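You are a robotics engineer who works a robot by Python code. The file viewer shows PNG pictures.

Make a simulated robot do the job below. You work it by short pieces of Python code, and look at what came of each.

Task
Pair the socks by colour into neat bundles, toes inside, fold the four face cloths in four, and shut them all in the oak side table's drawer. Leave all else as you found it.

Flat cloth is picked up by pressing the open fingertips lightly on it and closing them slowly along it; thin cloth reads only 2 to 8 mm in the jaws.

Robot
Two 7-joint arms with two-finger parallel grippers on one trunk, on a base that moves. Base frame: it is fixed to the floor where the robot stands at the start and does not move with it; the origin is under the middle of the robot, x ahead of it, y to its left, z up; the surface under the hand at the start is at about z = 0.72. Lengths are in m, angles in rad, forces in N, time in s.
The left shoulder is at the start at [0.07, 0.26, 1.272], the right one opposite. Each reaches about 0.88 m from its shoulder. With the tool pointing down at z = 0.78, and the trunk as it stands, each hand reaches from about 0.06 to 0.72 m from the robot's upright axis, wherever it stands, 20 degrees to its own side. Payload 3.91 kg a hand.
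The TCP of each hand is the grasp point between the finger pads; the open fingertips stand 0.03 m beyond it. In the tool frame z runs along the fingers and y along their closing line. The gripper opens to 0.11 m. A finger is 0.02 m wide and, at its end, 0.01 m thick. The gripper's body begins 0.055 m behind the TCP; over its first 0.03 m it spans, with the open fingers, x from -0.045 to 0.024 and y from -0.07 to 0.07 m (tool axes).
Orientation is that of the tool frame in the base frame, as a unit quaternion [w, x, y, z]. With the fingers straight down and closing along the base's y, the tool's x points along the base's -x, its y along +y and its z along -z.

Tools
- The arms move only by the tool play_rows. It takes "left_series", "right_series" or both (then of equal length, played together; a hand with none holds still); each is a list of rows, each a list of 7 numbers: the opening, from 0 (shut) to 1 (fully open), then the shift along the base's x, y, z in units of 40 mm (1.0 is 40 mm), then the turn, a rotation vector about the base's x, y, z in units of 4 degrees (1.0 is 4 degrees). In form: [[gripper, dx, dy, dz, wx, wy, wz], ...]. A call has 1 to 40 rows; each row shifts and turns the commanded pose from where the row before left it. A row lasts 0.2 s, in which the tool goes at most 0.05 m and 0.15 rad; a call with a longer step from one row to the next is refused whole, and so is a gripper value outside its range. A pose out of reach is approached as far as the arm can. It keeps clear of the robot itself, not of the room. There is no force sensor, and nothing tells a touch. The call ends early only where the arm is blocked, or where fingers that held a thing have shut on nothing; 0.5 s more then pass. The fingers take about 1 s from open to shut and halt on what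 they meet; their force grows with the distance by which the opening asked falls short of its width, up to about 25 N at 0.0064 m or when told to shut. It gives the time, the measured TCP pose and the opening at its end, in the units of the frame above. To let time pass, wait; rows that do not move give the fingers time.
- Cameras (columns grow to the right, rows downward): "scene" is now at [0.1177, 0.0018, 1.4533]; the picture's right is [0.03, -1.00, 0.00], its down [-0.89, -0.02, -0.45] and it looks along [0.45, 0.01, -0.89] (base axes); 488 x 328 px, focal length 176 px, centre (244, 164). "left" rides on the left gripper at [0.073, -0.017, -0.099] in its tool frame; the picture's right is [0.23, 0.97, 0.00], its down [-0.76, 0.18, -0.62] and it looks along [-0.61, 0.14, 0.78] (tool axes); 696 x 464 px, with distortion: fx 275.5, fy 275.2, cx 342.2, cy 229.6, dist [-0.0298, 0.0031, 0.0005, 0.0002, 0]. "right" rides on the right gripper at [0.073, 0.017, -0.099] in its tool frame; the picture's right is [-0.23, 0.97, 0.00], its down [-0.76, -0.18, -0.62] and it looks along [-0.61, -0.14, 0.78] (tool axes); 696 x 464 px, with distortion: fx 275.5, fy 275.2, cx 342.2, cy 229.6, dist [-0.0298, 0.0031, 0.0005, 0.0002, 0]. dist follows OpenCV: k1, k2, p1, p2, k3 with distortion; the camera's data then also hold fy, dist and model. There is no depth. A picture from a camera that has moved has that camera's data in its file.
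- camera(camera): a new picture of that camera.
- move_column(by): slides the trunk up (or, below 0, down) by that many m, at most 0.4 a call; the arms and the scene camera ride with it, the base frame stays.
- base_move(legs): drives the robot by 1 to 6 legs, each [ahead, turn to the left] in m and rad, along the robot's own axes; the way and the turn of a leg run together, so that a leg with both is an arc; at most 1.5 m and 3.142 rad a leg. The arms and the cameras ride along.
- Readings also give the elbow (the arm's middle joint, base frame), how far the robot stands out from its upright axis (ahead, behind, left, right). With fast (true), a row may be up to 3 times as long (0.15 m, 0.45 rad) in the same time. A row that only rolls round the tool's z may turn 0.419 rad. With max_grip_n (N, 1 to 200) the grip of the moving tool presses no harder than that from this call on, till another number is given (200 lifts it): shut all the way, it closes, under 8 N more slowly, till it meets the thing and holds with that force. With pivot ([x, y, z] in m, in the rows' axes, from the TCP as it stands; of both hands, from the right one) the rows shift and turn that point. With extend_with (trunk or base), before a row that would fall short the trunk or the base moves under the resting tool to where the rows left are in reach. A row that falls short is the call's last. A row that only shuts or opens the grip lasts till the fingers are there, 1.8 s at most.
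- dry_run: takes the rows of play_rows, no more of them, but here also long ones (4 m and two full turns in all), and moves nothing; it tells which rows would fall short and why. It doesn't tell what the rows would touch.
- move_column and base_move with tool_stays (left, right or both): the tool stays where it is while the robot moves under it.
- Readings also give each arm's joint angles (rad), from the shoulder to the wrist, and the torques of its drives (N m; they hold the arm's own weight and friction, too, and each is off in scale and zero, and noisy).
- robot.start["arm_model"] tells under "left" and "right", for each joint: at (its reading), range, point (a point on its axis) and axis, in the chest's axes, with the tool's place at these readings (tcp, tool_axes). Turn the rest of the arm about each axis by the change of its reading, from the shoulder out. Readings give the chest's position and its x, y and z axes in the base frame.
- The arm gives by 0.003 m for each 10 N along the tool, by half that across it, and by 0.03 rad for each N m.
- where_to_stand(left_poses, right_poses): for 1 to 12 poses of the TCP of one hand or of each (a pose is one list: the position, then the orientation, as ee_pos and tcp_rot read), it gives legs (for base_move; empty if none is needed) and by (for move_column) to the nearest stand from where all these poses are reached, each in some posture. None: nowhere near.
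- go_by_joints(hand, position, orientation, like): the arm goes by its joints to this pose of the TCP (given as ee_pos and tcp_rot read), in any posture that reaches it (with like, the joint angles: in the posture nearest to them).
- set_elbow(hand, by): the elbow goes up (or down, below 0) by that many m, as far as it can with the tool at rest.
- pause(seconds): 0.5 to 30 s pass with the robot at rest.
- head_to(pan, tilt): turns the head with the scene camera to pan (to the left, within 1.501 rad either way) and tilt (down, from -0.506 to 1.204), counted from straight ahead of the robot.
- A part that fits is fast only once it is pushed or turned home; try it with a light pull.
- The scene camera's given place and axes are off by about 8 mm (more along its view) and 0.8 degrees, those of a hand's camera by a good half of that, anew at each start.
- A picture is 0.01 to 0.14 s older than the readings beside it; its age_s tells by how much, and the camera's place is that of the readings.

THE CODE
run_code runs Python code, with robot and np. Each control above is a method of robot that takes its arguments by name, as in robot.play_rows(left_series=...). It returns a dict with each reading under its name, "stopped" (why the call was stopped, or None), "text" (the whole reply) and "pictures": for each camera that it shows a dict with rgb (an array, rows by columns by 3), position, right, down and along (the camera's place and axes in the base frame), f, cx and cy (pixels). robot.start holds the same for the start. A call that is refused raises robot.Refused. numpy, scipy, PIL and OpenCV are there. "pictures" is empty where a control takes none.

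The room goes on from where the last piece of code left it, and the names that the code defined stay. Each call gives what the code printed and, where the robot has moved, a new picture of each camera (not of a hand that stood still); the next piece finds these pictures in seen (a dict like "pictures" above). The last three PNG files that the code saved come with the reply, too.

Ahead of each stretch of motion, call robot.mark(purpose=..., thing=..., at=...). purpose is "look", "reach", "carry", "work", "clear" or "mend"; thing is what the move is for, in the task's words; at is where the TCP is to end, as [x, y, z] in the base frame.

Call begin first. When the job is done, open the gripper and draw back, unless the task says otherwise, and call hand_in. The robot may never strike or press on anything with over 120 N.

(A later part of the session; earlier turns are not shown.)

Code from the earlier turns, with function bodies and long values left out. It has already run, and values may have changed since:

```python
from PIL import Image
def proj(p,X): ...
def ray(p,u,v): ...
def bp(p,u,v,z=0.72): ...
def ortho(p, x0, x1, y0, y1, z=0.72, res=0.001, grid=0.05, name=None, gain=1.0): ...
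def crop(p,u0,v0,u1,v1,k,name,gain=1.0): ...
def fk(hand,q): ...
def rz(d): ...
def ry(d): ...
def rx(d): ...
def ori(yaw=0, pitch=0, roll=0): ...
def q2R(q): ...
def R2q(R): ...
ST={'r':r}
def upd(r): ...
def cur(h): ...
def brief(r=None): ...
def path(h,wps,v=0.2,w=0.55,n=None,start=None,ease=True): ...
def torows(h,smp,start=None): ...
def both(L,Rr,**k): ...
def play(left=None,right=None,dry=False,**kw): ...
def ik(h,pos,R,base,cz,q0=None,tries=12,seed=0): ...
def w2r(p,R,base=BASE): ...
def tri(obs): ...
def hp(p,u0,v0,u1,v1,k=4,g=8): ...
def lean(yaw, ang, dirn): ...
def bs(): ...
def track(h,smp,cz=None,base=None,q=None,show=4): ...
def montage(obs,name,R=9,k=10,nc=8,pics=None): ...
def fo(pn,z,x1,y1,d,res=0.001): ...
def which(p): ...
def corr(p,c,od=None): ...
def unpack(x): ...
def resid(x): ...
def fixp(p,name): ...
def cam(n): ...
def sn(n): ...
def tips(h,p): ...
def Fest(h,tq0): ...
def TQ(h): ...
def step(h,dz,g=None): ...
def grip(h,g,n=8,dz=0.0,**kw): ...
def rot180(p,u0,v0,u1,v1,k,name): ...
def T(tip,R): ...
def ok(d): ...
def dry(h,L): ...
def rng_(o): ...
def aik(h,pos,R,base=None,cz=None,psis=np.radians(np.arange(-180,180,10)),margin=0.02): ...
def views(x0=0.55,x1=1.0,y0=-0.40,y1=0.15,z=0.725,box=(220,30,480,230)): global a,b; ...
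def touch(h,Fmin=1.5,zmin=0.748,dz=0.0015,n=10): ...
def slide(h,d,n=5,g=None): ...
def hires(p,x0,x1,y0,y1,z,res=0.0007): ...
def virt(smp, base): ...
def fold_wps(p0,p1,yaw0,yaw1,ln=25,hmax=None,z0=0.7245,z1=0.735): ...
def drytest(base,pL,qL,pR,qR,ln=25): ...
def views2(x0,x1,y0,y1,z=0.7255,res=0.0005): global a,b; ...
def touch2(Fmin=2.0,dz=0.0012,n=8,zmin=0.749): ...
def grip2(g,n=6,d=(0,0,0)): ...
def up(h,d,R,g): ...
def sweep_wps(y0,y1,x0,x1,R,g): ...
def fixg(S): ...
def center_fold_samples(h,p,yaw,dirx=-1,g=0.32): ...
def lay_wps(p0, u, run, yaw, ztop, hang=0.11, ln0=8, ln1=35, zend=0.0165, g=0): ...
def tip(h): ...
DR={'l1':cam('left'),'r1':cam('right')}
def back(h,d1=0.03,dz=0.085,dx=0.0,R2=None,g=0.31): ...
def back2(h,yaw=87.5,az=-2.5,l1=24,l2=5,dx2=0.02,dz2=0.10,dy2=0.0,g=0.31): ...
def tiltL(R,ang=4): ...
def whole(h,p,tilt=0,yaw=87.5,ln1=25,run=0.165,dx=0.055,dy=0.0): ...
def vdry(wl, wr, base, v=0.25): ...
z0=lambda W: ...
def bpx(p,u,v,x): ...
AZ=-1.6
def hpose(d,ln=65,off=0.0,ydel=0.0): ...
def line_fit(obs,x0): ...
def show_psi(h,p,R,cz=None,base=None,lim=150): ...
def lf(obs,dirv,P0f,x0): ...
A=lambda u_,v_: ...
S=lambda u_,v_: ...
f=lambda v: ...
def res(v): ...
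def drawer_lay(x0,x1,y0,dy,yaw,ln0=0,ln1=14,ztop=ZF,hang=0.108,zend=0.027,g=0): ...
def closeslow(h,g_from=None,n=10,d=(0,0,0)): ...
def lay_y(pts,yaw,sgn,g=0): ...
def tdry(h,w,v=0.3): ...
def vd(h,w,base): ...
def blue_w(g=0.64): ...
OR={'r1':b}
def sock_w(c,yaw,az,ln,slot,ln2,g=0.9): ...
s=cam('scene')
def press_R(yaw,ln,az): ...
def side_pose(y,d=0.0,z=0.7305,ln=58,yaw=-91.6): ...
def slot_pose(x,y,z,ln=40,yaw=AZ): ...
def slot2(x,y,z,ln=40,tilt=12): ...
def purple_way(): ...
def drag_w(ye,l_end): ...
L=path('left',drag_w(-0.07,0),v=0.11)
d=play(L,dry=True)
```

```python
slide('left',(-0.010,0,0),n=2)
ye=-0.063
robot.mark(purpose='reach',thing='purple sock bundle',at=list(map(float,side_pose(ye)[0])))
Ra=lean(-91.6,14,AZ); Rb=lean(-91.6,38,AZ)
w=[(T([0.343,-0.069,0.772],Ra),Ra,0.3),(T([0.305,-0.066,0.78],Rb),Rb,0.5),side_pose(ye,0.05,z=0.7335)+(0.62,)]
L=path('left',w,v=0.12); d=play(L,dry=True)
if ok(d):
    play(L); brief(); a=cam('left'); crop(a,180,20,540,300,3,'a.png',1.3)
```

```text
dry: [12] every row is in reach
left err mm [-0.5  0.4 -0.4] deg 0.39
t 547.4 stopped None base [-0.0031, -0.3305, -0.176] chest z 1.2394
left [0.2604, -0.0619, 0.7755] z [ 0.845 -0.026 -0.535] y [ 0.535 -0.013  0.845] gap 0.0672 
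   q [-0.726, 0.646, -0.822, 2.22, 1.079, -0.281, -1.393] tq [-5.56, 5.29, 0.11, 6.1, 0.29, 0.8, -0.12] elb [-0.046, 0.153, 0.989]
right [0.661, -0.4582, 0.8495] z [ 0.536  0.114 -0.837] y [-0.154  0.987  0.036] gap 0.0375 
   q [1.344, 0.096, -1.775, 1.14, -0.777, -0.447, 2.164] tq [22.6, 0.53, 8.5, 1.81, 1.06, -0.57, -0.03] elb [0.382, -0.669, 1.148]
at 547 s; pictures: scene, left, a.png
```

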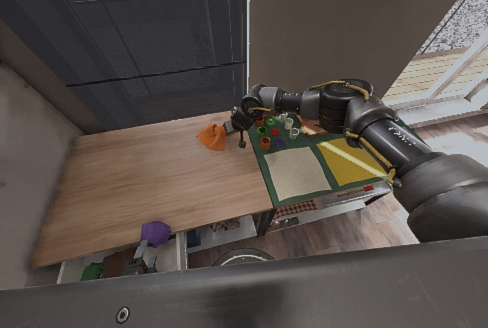

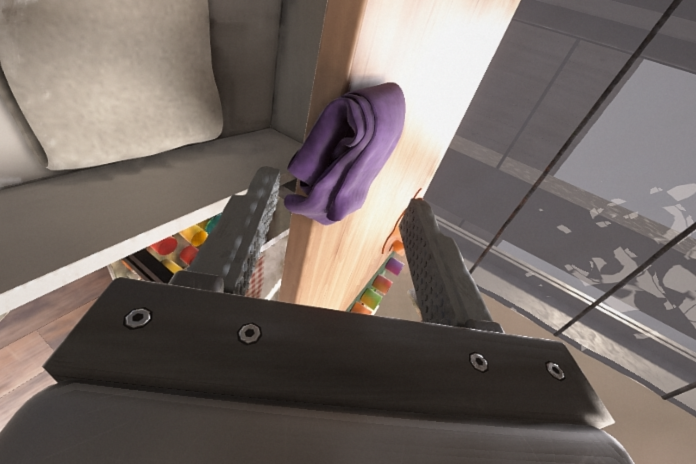

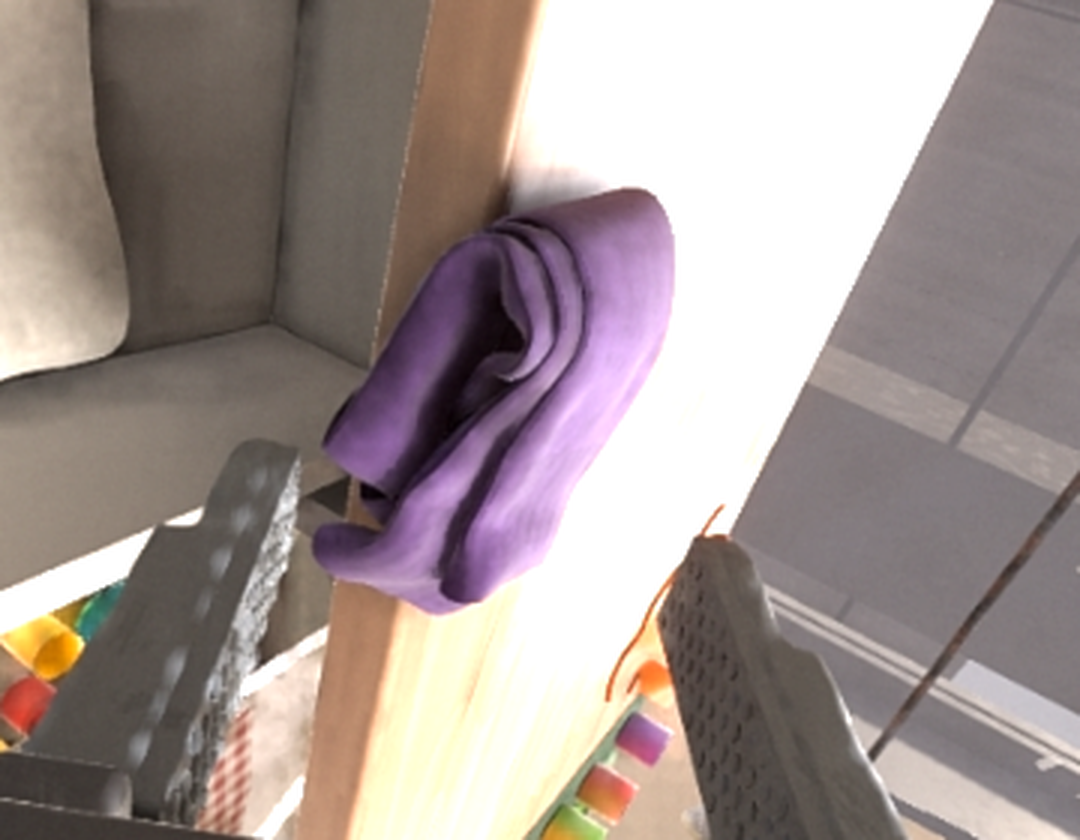

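```python
Rg=lean(-91.6,75,AZ); Pg=T([0.3345,ye,0.7335],Rg)
w=[(T([0.283,ye+0.001,0.738],Rg),Rg,0.64),(Pg,Rg,0.64)]
L=path('left',w,v=0.08); d=play(L,dry=True)
if ok(d):
    play(L); a0=cam('left'); crop(a0,180,20,540,300,2,'b.png',1.3); brief()
```

```text
dry: [8] every row is in reach
left err mm [ 0.2 -0.2  0. ] deg 0.14
t 549.4 stopped None base [-0.0031, -0.3305, -0.176] chest z 1.2392
left [0.3057, -0.0624, 0.7413] z [ 0.966 -0.029 -0.258] y [ 0.258 -0.008  0.966] gap 0.0702 
   q [-0.586, 0.557, -0.806, 1.862, 1.066, 0.061, -1.187] tq [-4.87, 6.26, 1.22, 5.47, 0.76, 0.9, -0.03] elb [-0.024, 0.12, 0.95]
right [0.6609, -0.4583, 0.8495] z [ 0.536  0.114 -0.837] y [-0.154  0.987  0.036] gap 0.0375 
   q [1.344, 0.096, -1.775, 1.14, -0.777, -0.447, 2.164] tq [22.3, 0.73, 8.43, 1.51, 1.08, -0.58, -0.04] elb [0.382, -0.669, 1.148]
at 549 s; pictures: scene, left, b.png
```

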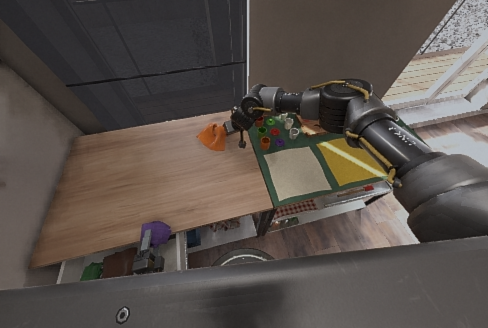

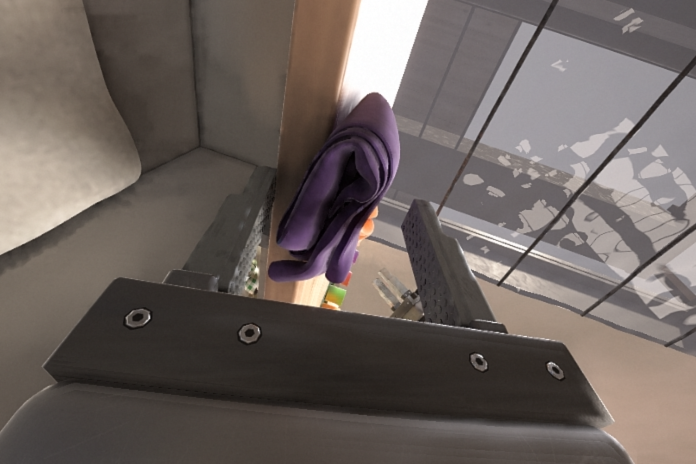

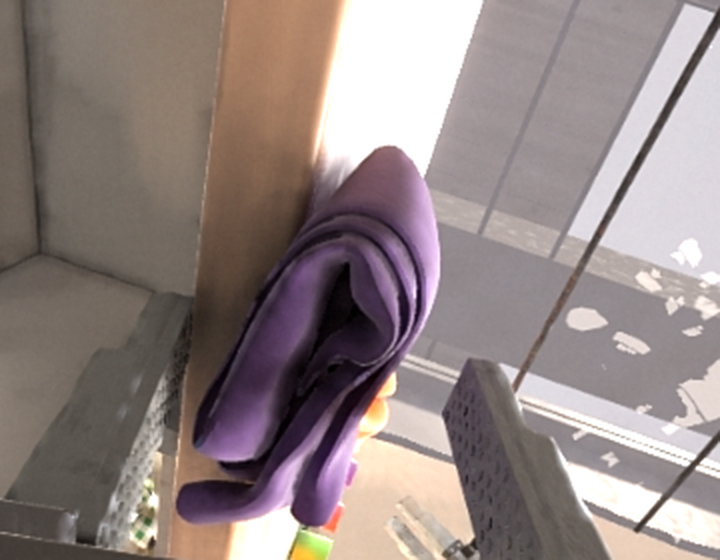

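```python
robot.mark(purpose='work',thing='purple sock bundle: grip its side',at=list(map(float,Pg)))
closeslow('left',n=6); print(ST['r']['left_opening'] if 'left_opening' in ST['r'] else ''); brief()
robot.mark(purpose='carry',thing='purple sock bundle',at=list(map(float,slot2(0.168,0.233,0.603)[0])))
Rn=lean(-91.6,68,AZ); Rm=lean(-55,52,35)
w=[(T([0.322,-0.058,0.772],Rn),Rn,0),(T([0.26,0.06,0.78],Rm),Rm,0),slot2(0.178,0.215,0.715,42)+(0,)]
w2=[slot2(0.172,0.236,0.645,42)+(0,),slot2(0.169,0.236,0.618,41)+(0,),slot2(0.168,0.231,0.604,40)+(0,)]
d=play(path('left',w+w2,v=0.16),dry=True)
if ok(d):
    play(path('left',w,v=0.15)); brief(); a=cam('left'); crop(a,180,20,540,300,2,'a.png',1.3)
```

```text
t 552.9 stopped None base [-0.0031, -0.3305, -0.176] chest z 1.2392
left [0.306, -0.0625, 0.7408] z [ 0.966 -0.029 -0.258] y [ 0.258 -0.006  0.966] gap 0.0103 
   q [-0.586, 0.555, -0.806, 1.861, 1.065, 0.061, -1.183] tq [-5.19, 5.73, 0.81, 5.65, 0.83, 0.94, -0.08] elb [-0.024, 0.12, 0.95]
right [0.6609, -0.4583, 0.8495] z [ 0.536  0.114 -0.837] y [-0.154  0.987  0.036] gap 0.0375 
   q [1.344, 0.096, -1.775, 1.14, -0.777, -0.447, 2.164] tq [22.52, 0.53, 8.76, 1.77, 1.02, -0.58, -0.08] elb [0.382, -0.669, 1.148]
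dry: [25] every row is in reach
left err mm [-0.2  0.4  0.3] deg 0.26
t 557.6 stopped None base [-0.0031, -0.3305, -0.176] chest z 1.239
left [0.1819, 0.1953, 0.7372] z [-0.137  0.672 -0.728] y [0.159 0.74  0.653] gap 0.01 
   q [-0.243, -0.188, 0.695, 2.025, 1.386, -0.867, -2.087] tq [-0.45, 3.3, 0.72, 6.58, -0.26, 0.68, 0.03] elb [0.034, -0.126, 0.869]
right [0.6611, -0.4584, 0.8495] z [ 0.536  0.114 -0.837] y [-0.154  0.987  0.036] gap 0.0375 
   q [1.344, 0.098, -1.775, 1.141, -0.777, -0.447, 2.164] tq [21.95, 0.26, 8.48, 1.65, 1.13, -0.53, -0.06] elb [0.382, -0.669, 1.148]
at 558 s; pictures: scene, left, a.png
```

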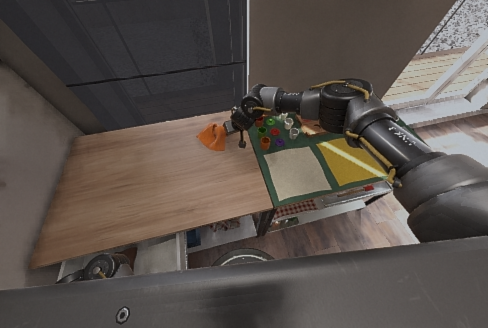

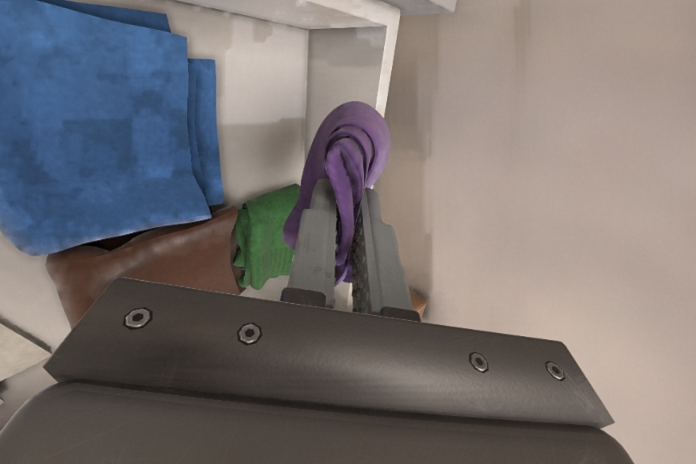

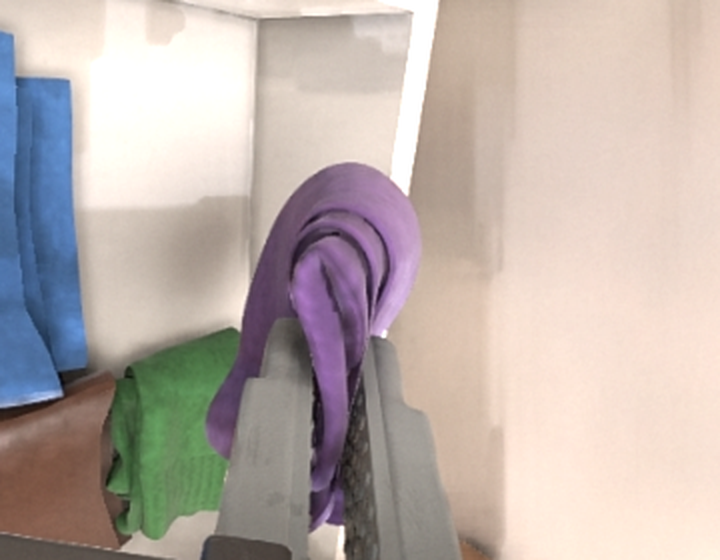

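```python
DR['l15']=a
w2=[slot2(0.172,0.234,0.648,42)+(0,),slot2(0.168,0.236,0.62,41)+(0,),slot2(0.166,0.233,0.606,40)+(0,)]
L=path('left',w2,v=0.08); d=play(L,dry=True)
if ok(d):
    play(L); brief(); a=cam('left'); crop(a,180,20,540,300,2,'b.png',1.3)
```

```text
dry: [9] every row is in reach
left err mm [-0.1 -0.  -0.5] deg 0.31
t 560.4 stopped None base [-0.0031, -0.3305, -0.176] chest z 1.2389
left [0.1702, 0.2137, 0.6281] z [-0.143  0.643 -0.752] y [0.16  0.765 0.624] gap 0.01 
   q [-0.298, -0.155, 0.735, 1.618, 0.895, -0.791, -1.478] tq [-0.96, 4.02, 1.71, 6.14, 0.49, 0.45, 0.03] elb [0.015, -0.108, 0.872]
right [0.661, -0.4584, 0.8494] z [ 0.536  0.114 -0.837] y [-0.154  0.987  0.036] gap 0.0375 
   q [1.344, 0.098, -1.775, 1.141, -0.777, -0.447, 2.164] tq [22.33, 0.37, 8.2, 1.97, 1.04, -0.57, -0.07] elb [0.382, -0.669, 1.148]
at 560 s; pictures: scene, left, b.png
```

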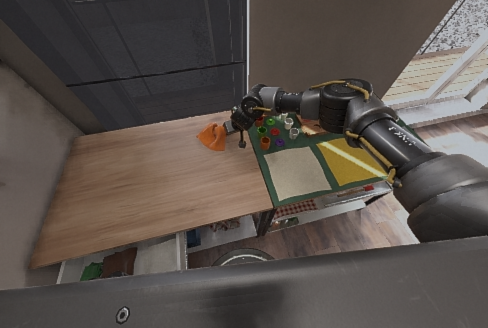

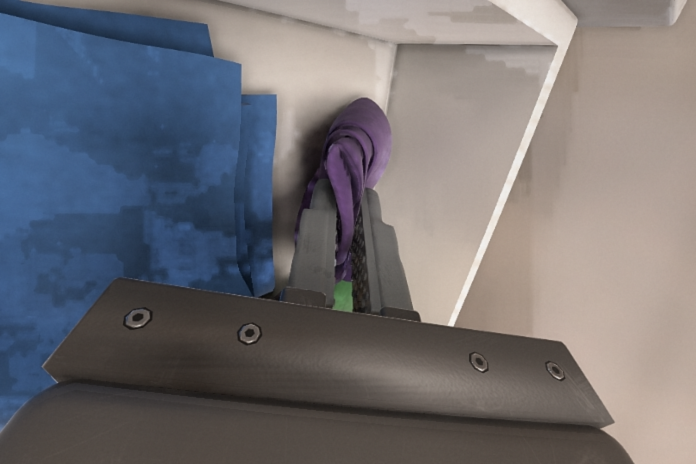

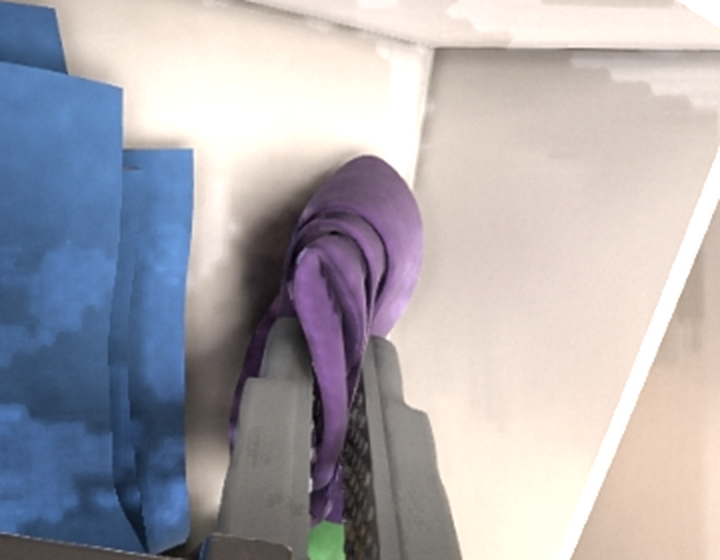

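```python
robot.mark(purpose='clear',thing='purple sock bundle',at=[0.24,0.12,0.78])
grip('left',0.28,n=2,dz=0.002)
w=[slot2(0.172,0.208,0.628,40)+(0.28,),slot2(0.18,0.18,0.675,36)+(0.28,),slot2(0.21,0.16,0.75,28,8)+(0.28,)]
L=path('left',w,v=0.09); d=play(L,dry=True)
if ok(d):
    play(L); brief(); a=cam('left'); crop(a,100,0,460,280,3,'a.png',1.2); DR['l16']=a
```

```text
dry: [12] every row is in reach
left err mm [-0.8 -0.4  0.4] deg 0.29
t 565.5 stopped None base [-0.0031, -0.3305, -0.176] chest z 1.239
left [0.2125, 0.1455, 0.7767] z [-0.11   0.465 -0.879] y [0.089 0.885 0.457] gap 0.0311 
   q [-0.78, 0.747, -0.098, 2.272, 0.703, -1.792, -0.063] tq [-3.22, 9.38, 4.09, 5.3, 0.48, -0.23, -0.03] elb [-0.019, 0.194, 1.019]
right [0.661, -0.4581, 0.8494] z [ 0.536  0.111 -0.837] y [-0.152  0.988  0.034] gap 0.0375 
   q [1.344, 0.096, -1.775, 1.141, -0.777, -0.447, 2.164] tq [22.35, 0.55, 8.49, 1.65, 1.02, -0.59, -0.02] elb [0.382, -0.669, 1.148]
at 566 s; pictures: scene, left, a.png
```

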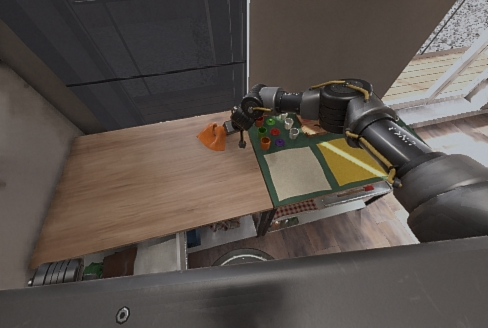

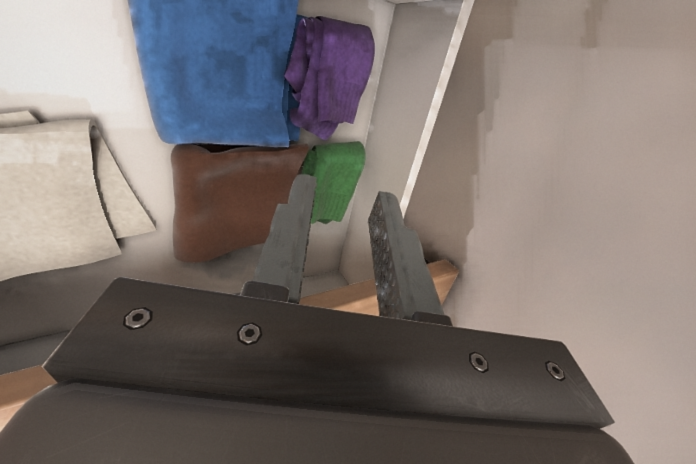

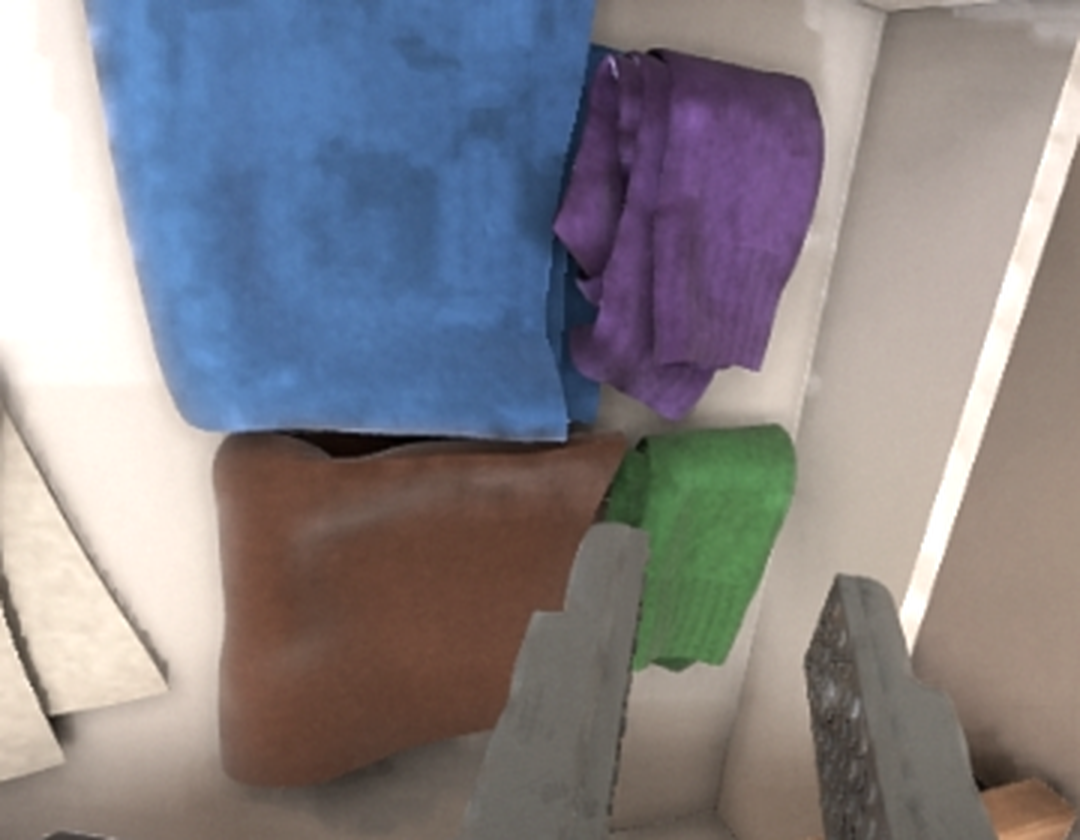

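```python
crop(OR['l1'],400,40,696,330,4,'a.png',1.0)
b=cam('right'); OR['r3']=b; crop(b,280,0,540,220,4,'b.png',1.0)
o1=ortho(OR['l1'],0.62,0.90,-0.52,-0.24,z=0.727,res=0.0005); o2=ortho(b,0.62,0.90,-0.52,-0.24,z=0.727,res=0.0005)
Image.fromarray(np.hstack([o1,o2])).save('c.png')
```

```text
at 566 s; pictures: a.png, b.png, c.png
```

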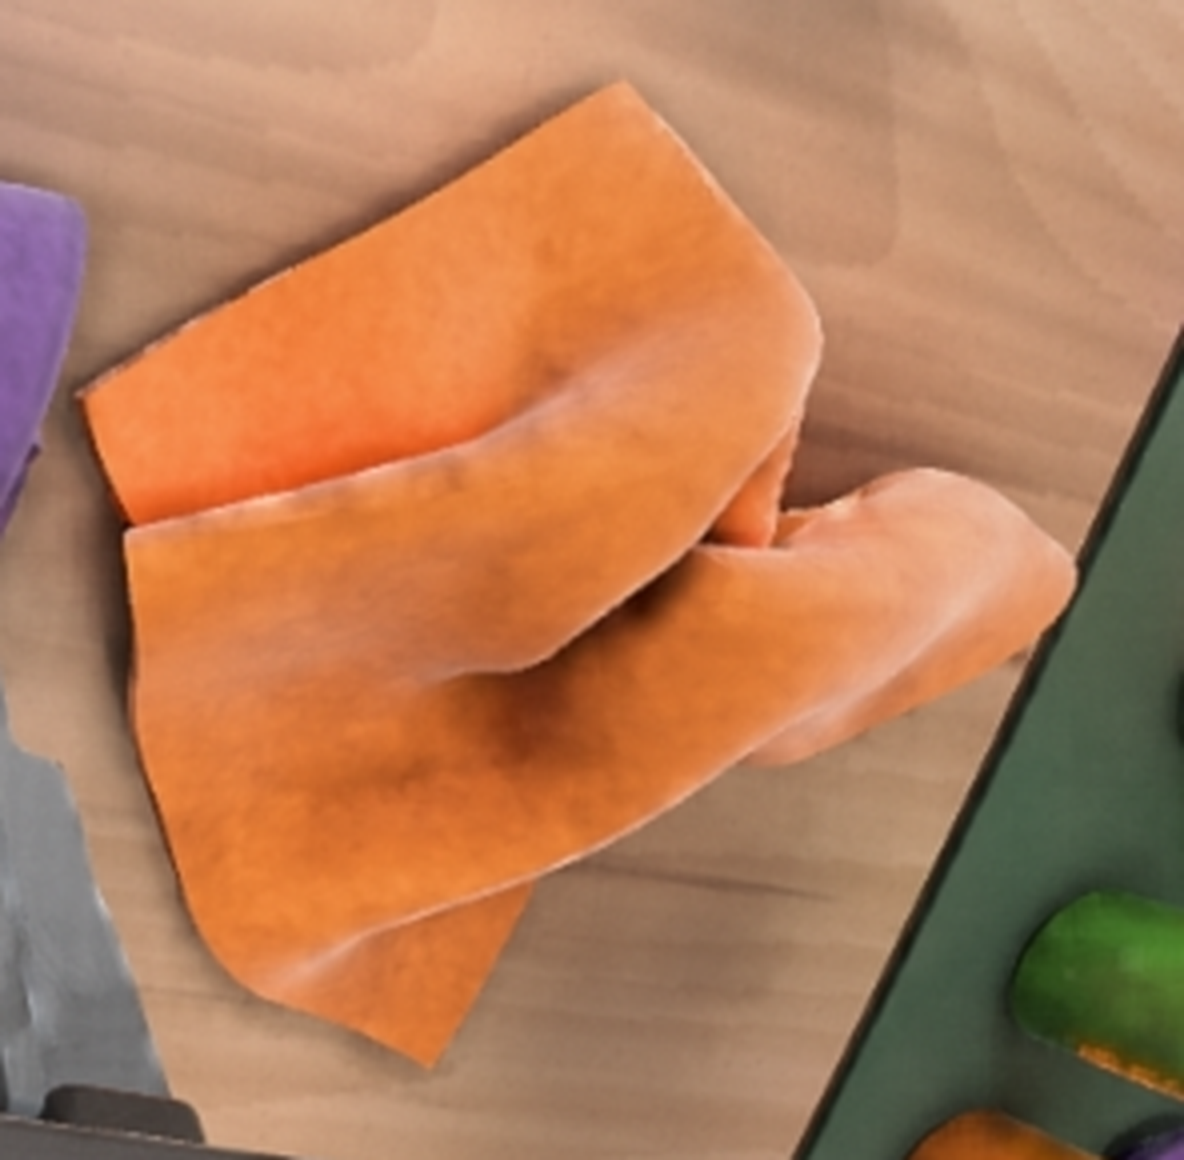

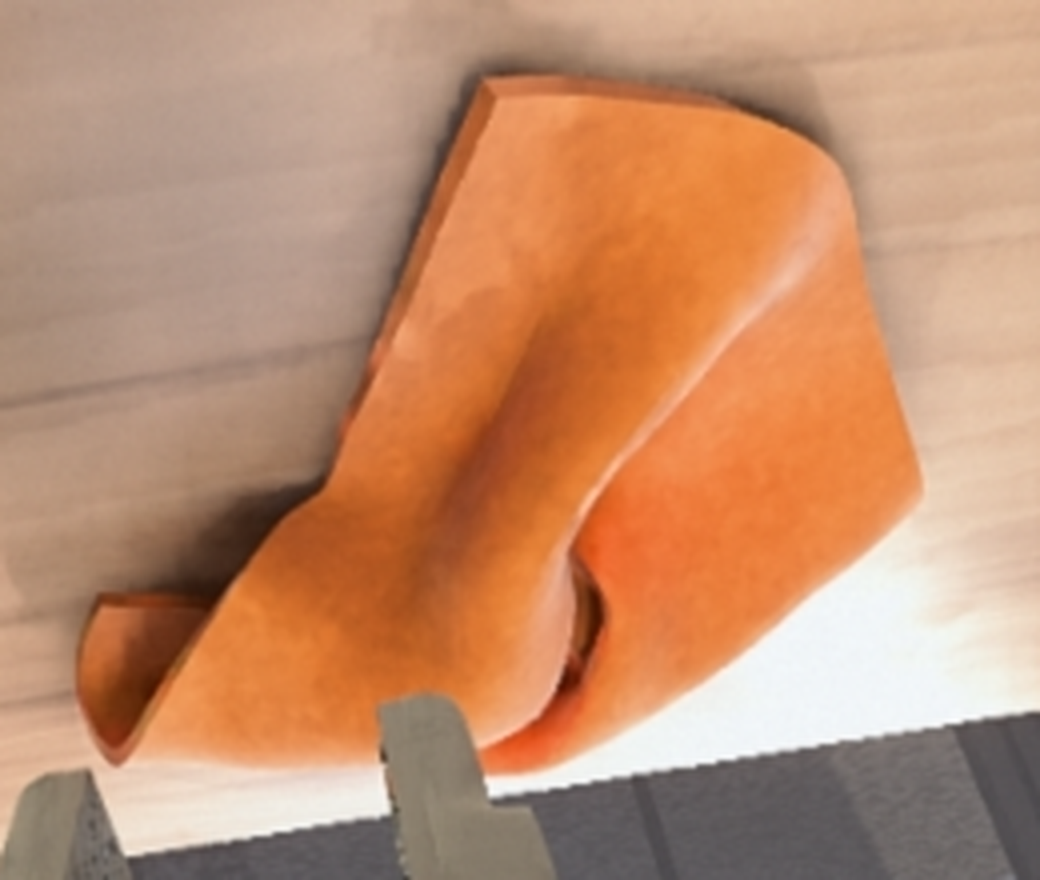

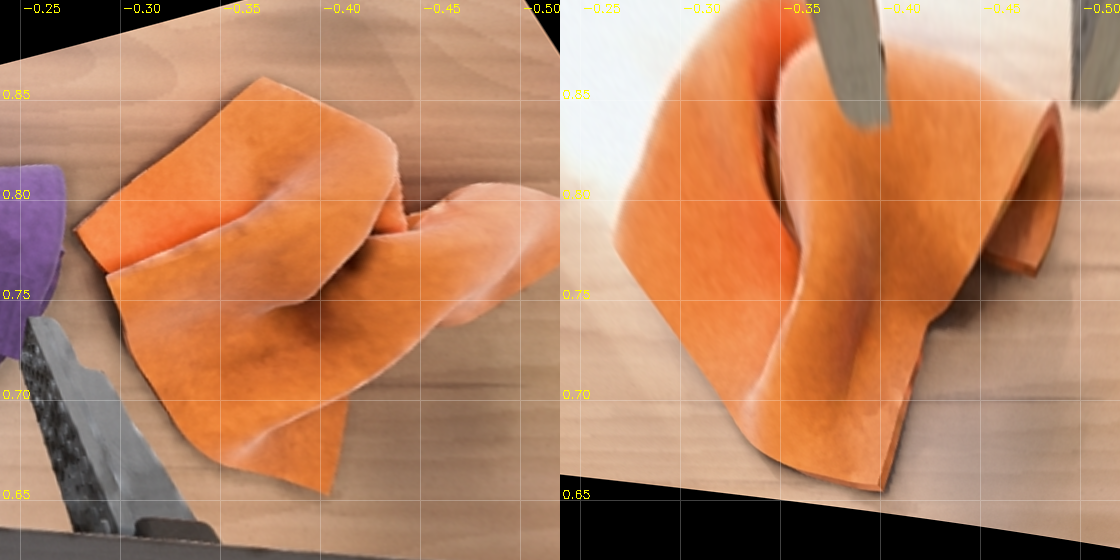

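```python
l1=OR['l1']; r3=OR['r3']
print('cams',l1['position'].round(3),r3['position'].round(3))
print('B',tri([(l1,420.5,138.75),(r3,510.5,122.5)]))
print('A',tri([(l1,507.5,307),(r3,401.3,19.5)]))
print('D',tri([(r3,305,149),(OR['r1'],304.5,125.5)]))
for nm,u_,v_ in (('pleat corner',431.5,173),('pleat mid',515,152),('far corner',556,60.5),('edge',433,215),('edge2',462,287)):
    print(nm,[ (z,list(bp(l1,u_,v_,z)[:2].round(3)),list(proj(r3,bp(l1,u_,v_,z))[0].round(0))) for z in (0.724,0.735,0.745,0.76)])
crop(DR['l13'],360,230,430,320,10,'a.png'); 
for k in ('l2','r2','l1','r1'):
    print(k,proj(DR[k],np.array([0.78,-0.29,0.73])).round(0),DR[k]['position'].round(2))
crop(DR['r1'],0,0,140,170,6,'b.png'); crop(s,0,0,10,10,2,'c.png'); crop(cam('scene'),185,115,245,160,16,'c.png',1.2)
```

```text
cams [ 0.76  -0.191  0.932] [ 0.541 -0.459  0.89 ]
B (array([ 0.77957291, -0.27201405,  0.72961863]), [array([-7.8,  5.8]), array([-5.4,  5.6])])
A (array([ 0.65334259, -0.40166125,  0.72948495]), [array([-0.3,  0.1]), array([-0.3,  0.5])])
D (array([ 0.7786628 , -0.47816292,  0.71583251]), [array([ 0.2, -0. ]), array([-0.2,  0. ])])
pleat corner [(0.724, [np.float64(0.762), np.float64(-0.295)], [np.float64(490.0), np.float64(115.0)]), (0.735, [np.float64(0.762), np.float64(-0.289)], [np.float64(499.0), np.float64(123.0)]), (0.745, [np.float64(0.762), np.float64(-0.284)], [np.float64(508.0), np.float64(131.0)]), (0.76, [np.float64(0.762), np.float64(-0.277)], [np.float64(522.0), np.float64(143.0)])]
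pleat mid [(0.724, [np.float64(0.791), np.float64(-0.363)], [np.float64(416.0), np.float64(144.0)]), (0.735, [np.float64(0.789), np.float64(-0.354)], [np.float64(427.0), np.float64(151.0)]), (0.745, [np.float64(0.788), np.float64(-0.345)], [np.float64(438.0), np.float64(157.0)]), (0.76, [np.float64(0.785), np.float64(-0.333)], [np.float64(455.0), np.float64(166.0)])]
far corner [(0.724, [np.float64(0.863), np.float64(-0.374)], [np.float64(395.0), np.float64(179.0)]), (0.735, [np.float64(0.857), np.float64(-0.365)], [np.float64(405.0), np.float64(184.0)]), (0.745, [np.float64(0.853), np.float64(-0.356)], [np.float64(415.0), np.float64(188.0)]), (0.76, [np.float64(0.845), np.float64(-0.343)], [np.float64(430.0), np.float64(194.0)])]
edge [(0.724, [np.float64(0.729), np.float64(-0.305)], [np.float64(495.0), np.float64(90.0)]), (0.735, [np.float64(0.731), np.float64(-0.299)], [np.float64(506.0), np.float64(100.0)]), (0.745, [np.float64(0.732), np.float64(-0.294)], [np.float64(516.0), np.float64(110.0)]), (0.76, [np.float64(0.734), np.float64(-0.285)], [np.float64(530.0), np.float64(124.0)])]
edge2 [(0.724, [np.float64(0.667), np.float64(-0.352)], [np.float64(471.0), np.float64(25.0)]), (0.735, [np.float64(0.672), np.float64(-0.343)], [np.float64(486.0), np.float64(42.0)]), (0.745, [np.float64(0.677), np.float64(-0.336)], [np.float64(500.0), np.float64(58.0)]), (0.76, [np.float64(0.683), np.float64(-0.324)], [np.float64(520.0), np.float64(81.0)])]
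l2 [[-765080. -964721.]] [ 0.4  -0.07  0.96]
r2 [[-49. 130.]] [ 0.35 -0.26  0.97]
l1 [[ -624. -1406.]] [ 0.31 -0.06  0.85]
r1 [[59. 91.]] [ 0.28 -0.26  0.83]
at 566 s; pictures: a.png, b.png, c.png
```

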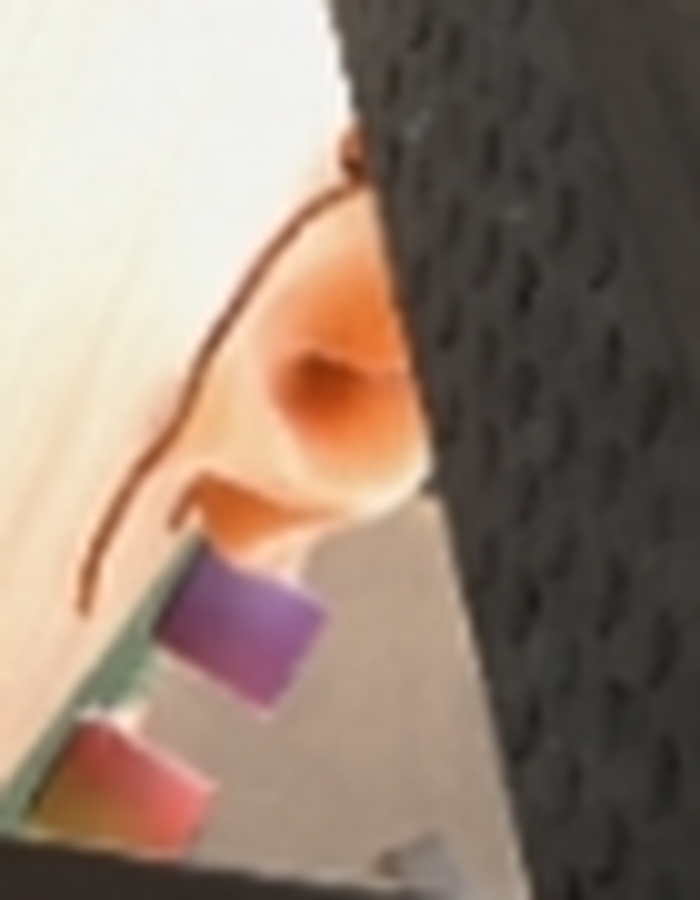

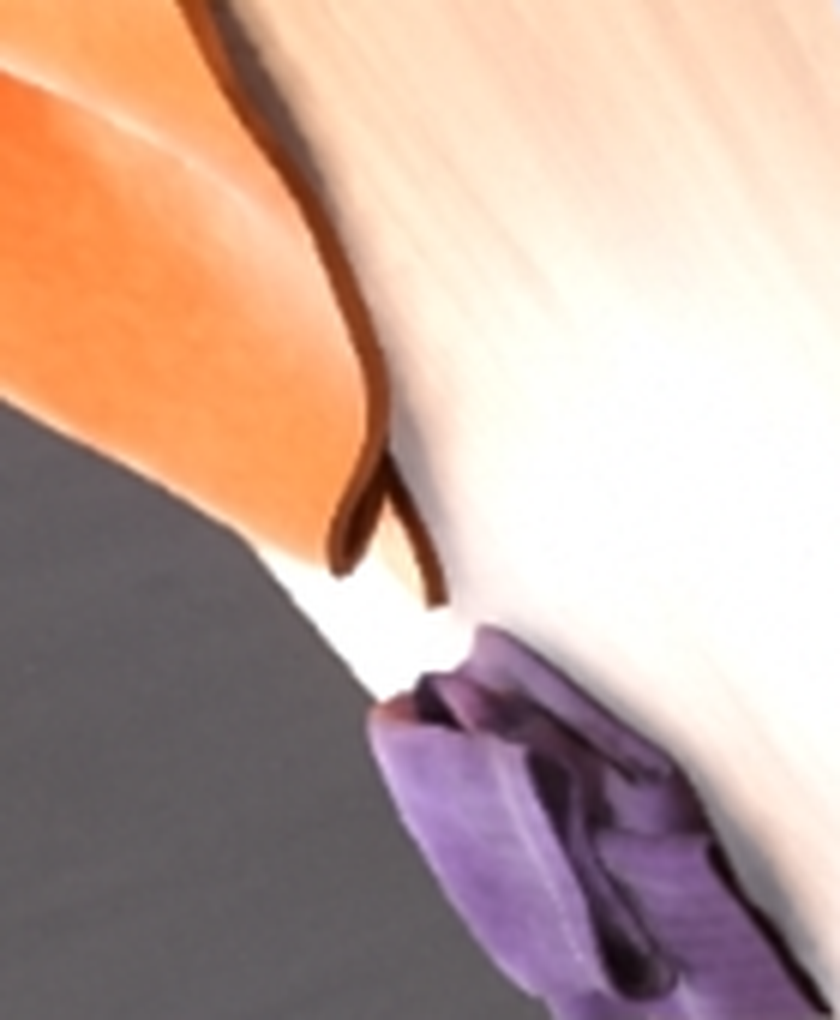

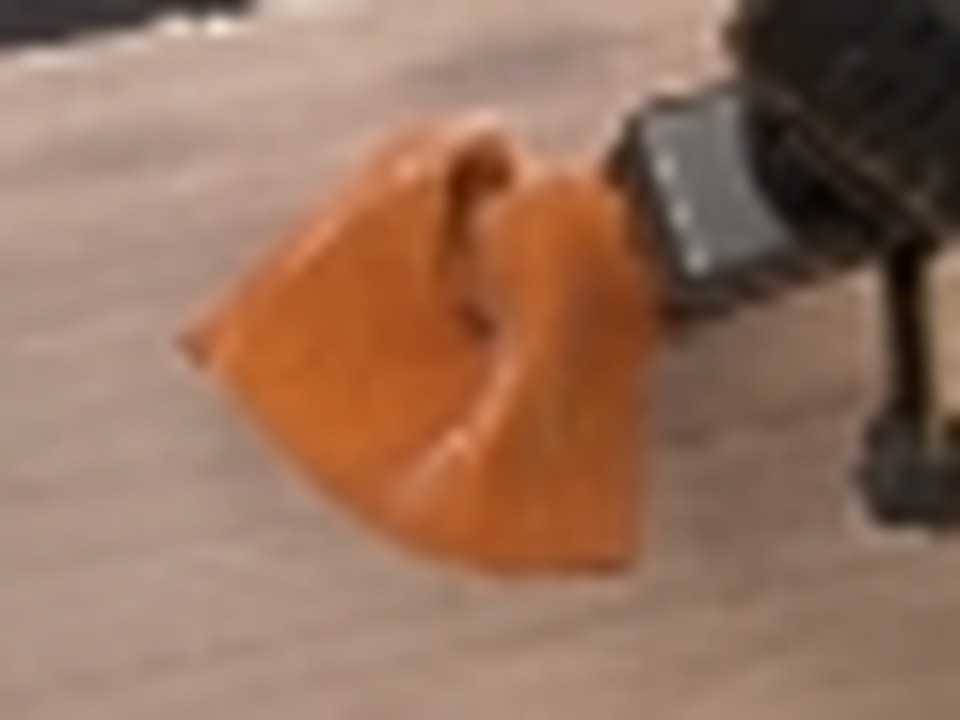

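```python
RA=lean(-14,27,-14); PA=np.array([0.679,-0.383,0.7275])
robot.mark(purpose='reach',thing='orange face cloth: near corner',at=list(map(float,T(PA,RA))))
wl=[(T([0.30,0.12,0.81],lean(-30,22,40)),lean(-30,22,40),0.29),(T([0.53,-0.08,0.84],lean(-100,14,0)),lean(-100,14,0),0.29)]
wr=[(T(PA+[-0.012,-0.004,0.04],RA),RA,0.29)]
L,Rr=both(wl,wr,v=0.2,w=0.65); d=play(L,Rr,dry=True)
tdry('right',wr+[(T(PA+[0,0,-0.002],RA),RA,0.29)])
if ok(d):
    play(L,Rr); brief(); b=cam('right'); ortho(b,0.62,0.76,-0.47,-0.29,z=0.727,res=0.0002,name='b.png')
```

```text
dry: [17, 17] left hand would fall short: row 15 (row 15: joint 6 at its end (1 is at the shoulder); short by 0.036 m and 0.122 rad; another posture of the arm reaches the last pose; with extend_with the robot looks for a place from which the rows are in reach)
right 5 right hand would fall short: row 5 (row 5: the arm would meet the robot's body; short by 0.009 m and 0.0 rad; the last pose is in reach with the trunk moved by -0.15 m; with extend_with the robot looks for a place from which the rows are in reach)
at 566 s; pictures: scene
```

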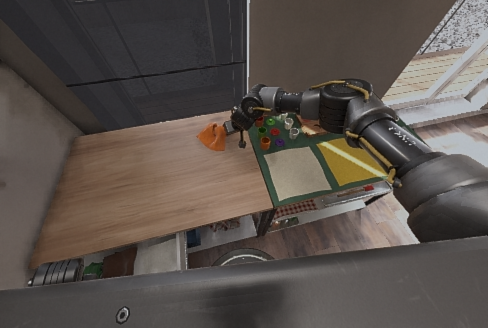

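```python
for base in [(-0.003,-0.3305,2,1.239),(-0.003,-0.3305,2,1.20),(-0.003,-0.3305,8,1.239),(0.025,-0.333,2,1.239)]:
    vd('right',wr+[(T(PA+[0,0,-0.004],RA),RA,0.29),(T([0.52,-0.45,0.80],lean(-5,15,-5)),lean(-5,15,-5),0.29)],base)
for w_ in ([(T([0.30,0.12,0.81],lean(-30,25,40)),lean(-30,25,40),0.29),(T([0.56,-0.16,0.83],lean(-110,24,-10)),lean(-110,24,-10),0.29)],[(T([0.33,0.12,0.80],lean(-20,25,30)),lean(-20,25,30),0.29),(T([0.56,-0.16,0.83],lean(-110,18,-10)),lean(-110,18,-10),0.29)]):
    tdry('left',w_,v=0.2)
```

```text
(2, 1.239) right 18 every row is in reach
(2, 1.2) right 18 every row is in reach
(8, 1.239) right 19 every row is in reach
(2, 1.239) right 18 every row is in reach
left 17 every row is in reach
left 19 every row is in reach
at 566 s; pictures: scene
```

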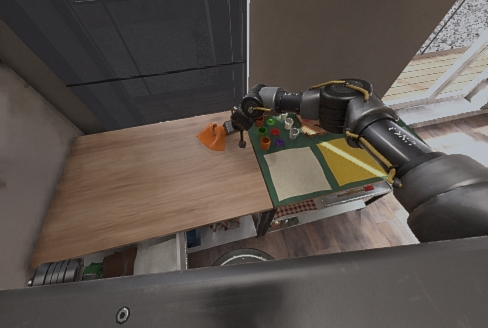

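```python
wl=[(T([0.33,0.12,0.80],lean(-20,25,30)),lean(-20,25,30),0.29),(T([0.56,-0.20,0.83],lean(-112,20,-15)),lean(-112,20,-15),0.29)]
L=path('left',wl,v=0.2,w=0.65); d=play(L,dry=True)
if ok(d):
    play(L); upd(robot.base_move(legs=[[0,0.21]],tool_stays='right')); brief()
    Rr=path('right',wr,v=0.14); d=play(None,Rr,dry=True)
    if ok(d):
        play(None,Rr); brief(); b=cam('right'); ortho(b,0.62,0.76,-0.47,-0.29,z=0.727,res=0.0002,name='b.png')
```

```text
dry: [20] every row is in reach
left err mm [1.3 0.  0.4] deg 0.24
t 572.9 stopped None base [-0.0005, -0.3293, 0.037] chest z 1.2389
left [0.5109, -0.084, 0.8582] z [ 0.341 -0.019 -0.94 ] y [ 0.927 -0.163  0.339] gap 0.0311 
   q [0.319, 0.194, -0.435, 1.936, 0.682, -1.878, -1.983] tq [14.36, 0.82, 2.53, 5.8, -0.05, 0.27, -0.08] elb [0.197, -0.002, 0.893]
right [0.6612, -0.4577, 0.849] z [ 0.537  0.117 -0.835] y [-0.158  0.987  0.036] gap 0.0375 
   q [1.344, 0.415, -1.766, 1.442, -0.808, -0.579, 2.314] tq [20.78, 2.08, 8.97, 1.91, 0.92, -0.68, -0.04] elb [0.429, -0.699, 1.152]
dry: [5] every row is in reach
right err mm [-0.3 -0.2  0.3] deg 0.23
t 574.8 stopped None base [-0.0005, -0.3293, 0.037] chest z 1.2389
left [0.5108, -0.0841, 0.8581] z [ 0.341 -0.019 -0.94 ] y [ 0.927 -0.163  0.339] gap 0.0311 
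   q [0.319, 0.194, -0.433, 1.936, 0.682, -1.88, -1.983] tq [14.16, 0.8, 2.56, 6.16, -0.12, 0.35, -0.06] elb [0.197, -0.003, 0.893]
right [0.6535, -0.3839, 0.7945] z [ 0.443 -0.109 -0.89 ] y [0.239 0.971 0.   ] gap 0.0313 
   q [1.222, 0.044, -1.653, 0.969, -1.072, -0.663, 2.663] tq [21.47, -0.55, 6.92, 2.18, 0.51, -0.66, -0.09] elb [0.431, -0.559, 1.107]
at 575 s; pictures: scene, right, left, b.png
```

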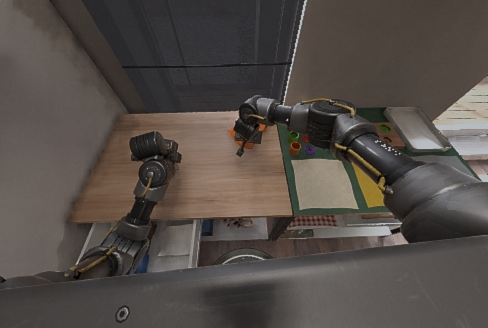

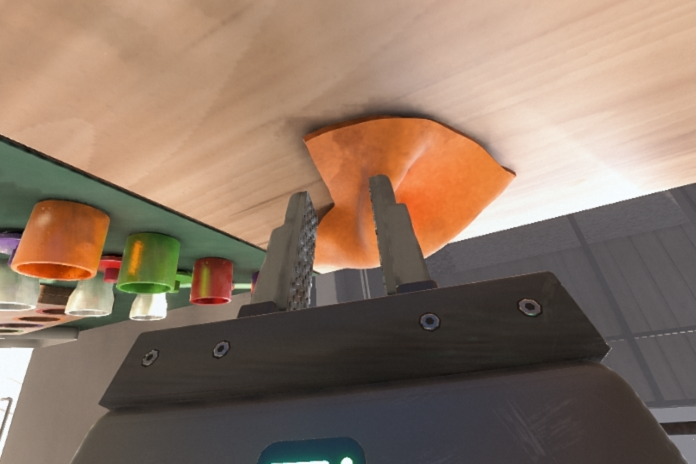

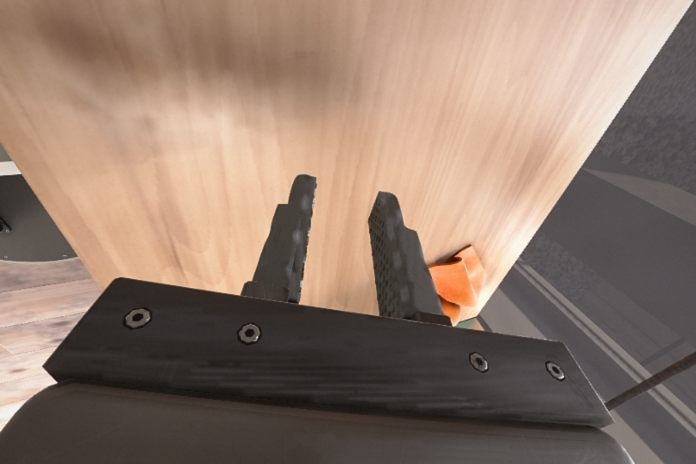

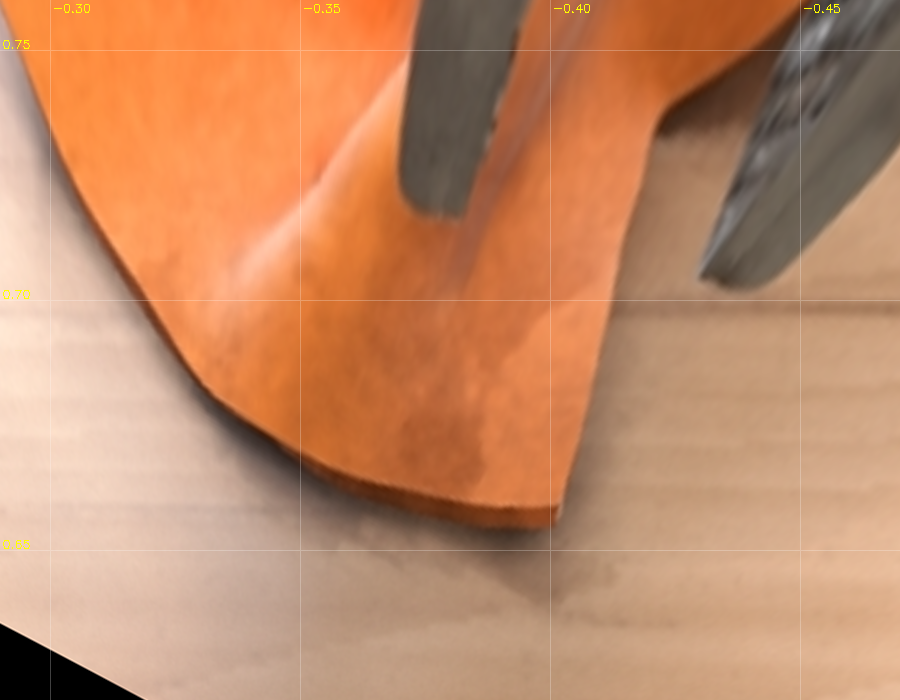

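```python
Rr=path('right',[(T([0.680,-0.383,0.7315],RA),RA,0.29)],v=0.07); play(None,Rr)
tq0=touch('right',Fmin=2.2,zmin=0.752,dz=0.0015,n=6); print(tip('right'))
robot.mark(purpose='work',thing='orange face cloth: pinch the near corner',at=list(map(float,cur('right')[0])))
closeslow('right',n=5); brief(); b=cam('right'); crop(b,220,80,520,290,3,'b.png')
```

```text
right err mm [ 0.3 -0.4 -0.3] deg 0.4
touch [(np.float64(0.7567), 0.7), (np.float64(0.7556), 1.7), (np.float64(0.7546), 3.8)]
[ 0.68001836 -0.38271706  0.72787413]
t 580.1 stopped None base [-0.0004, -0.3293, 0.037] chest z 1.2393
left [0.5106, -0.0842, 0.8582] z [ 0.341 -0.019 -0.94 ] y [ 0.927 -0.163  0.339] gap 0.0311 
   q [0.319, 0.192, -0.433, 1.936, 0.682, -1.878, -1.984] tq [14.81, 1.12, 2.78, 6.22, -0.07, 0.3, -0.07] elb [0.197, -0.003, 0.893]
right [0.6666, -0.3795, 0.755] z [ 0.441 -0.108 -0.891] y [0.246 0.969 0.004] gap 0.0041 
   q [1.173, -0.042, -1.724, 0.738, -0.92, -0.571, 2.539] tq [19.62, -0.88, 5.27, 1.84, 0.31, -0.27, -0.09] elb [0.419, -0.528, 1.089]
at 580 s; pictures: scene, right, b.png
```

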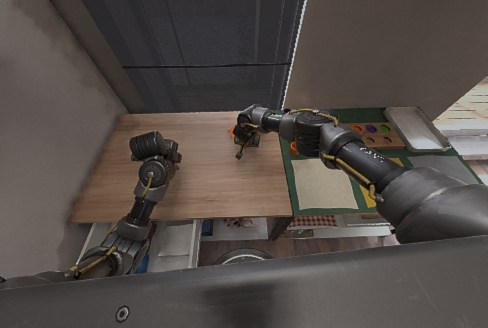

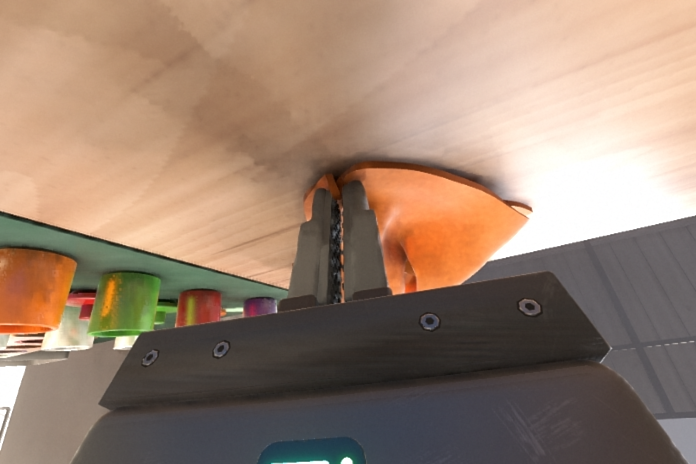

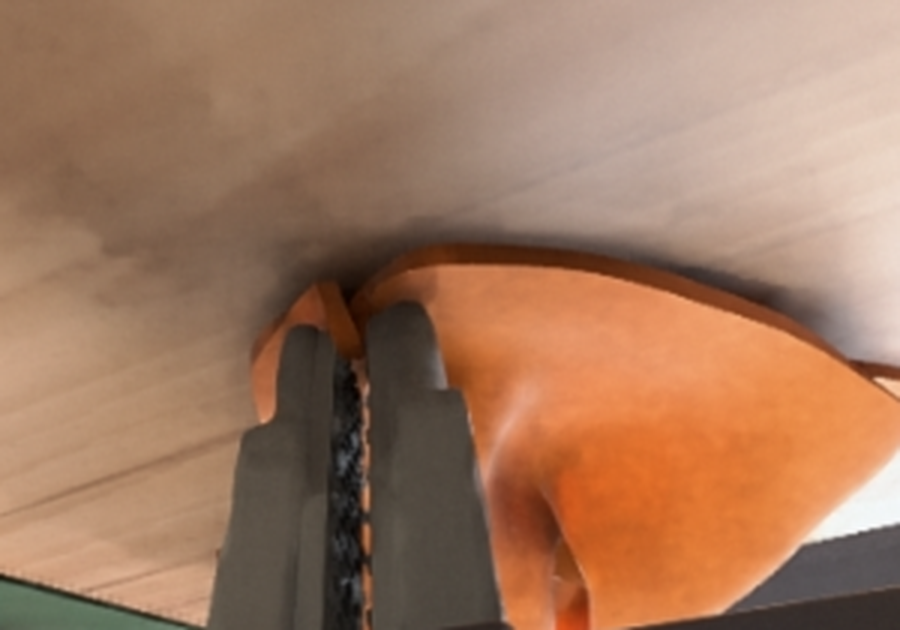

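```python
robot.mark(purpose='carry',thing='orange face cloth: draw it near',at=[0.44,-0.43,0.77])
RA2=lean(-2,27,-2)
wr_=[(T([0.665,-0.386,0.74],RA),RA,0),(T([0.45,-0.43,0.742],RA2),RA2,0)]
Rr=path('right',wr_,v=0.11); d=play(None,Rr,dry=True)
if ok(d):
    play(None,Rr); brief(); s=cam('scene'); ortho(s,0.38,0.74,-0.56,-0.2,z=0.73,res=0.0005,name='c.png',gain=1.3)
```

```text
dry: [14] every row is in reach
right err mm [ 0.1 -0.7 -1.3] deg 0.47
t 584.9 stopped None base [-0.0005, -0.3293, 0.037] chest z 1.2388
left [0.5107, -0.0843, 0.8582] z [ 0.341 -0.019 -0.94 ] y [ 0.927 -0.163  0.339] gap 0.0311 
   q [0.319, 0.194, -0.433, 1.936, 0.682, -1.88, -1.983] tq [14.56, 1.49, 2.61, 6.19, -0.14, 0.35, -0.02] elb [0.197, -0.003, 0.893]
right [0.4365, -0.4302, 0.7674] z [ 0.453 -0.023 -0.891] y [ 0.035  0.999 -0.008] gap 0.0038 
   q [0.204, 0.29, -0.759, 1.951, -0.412, -1.593, 1.278] tq [8.45, 0.54, 4.38, 8.01, 0.52, -0.11, -0.13] elb [0.176, -0.672, 0.882]
at 585 s; pictures: scene, right, c.png
```

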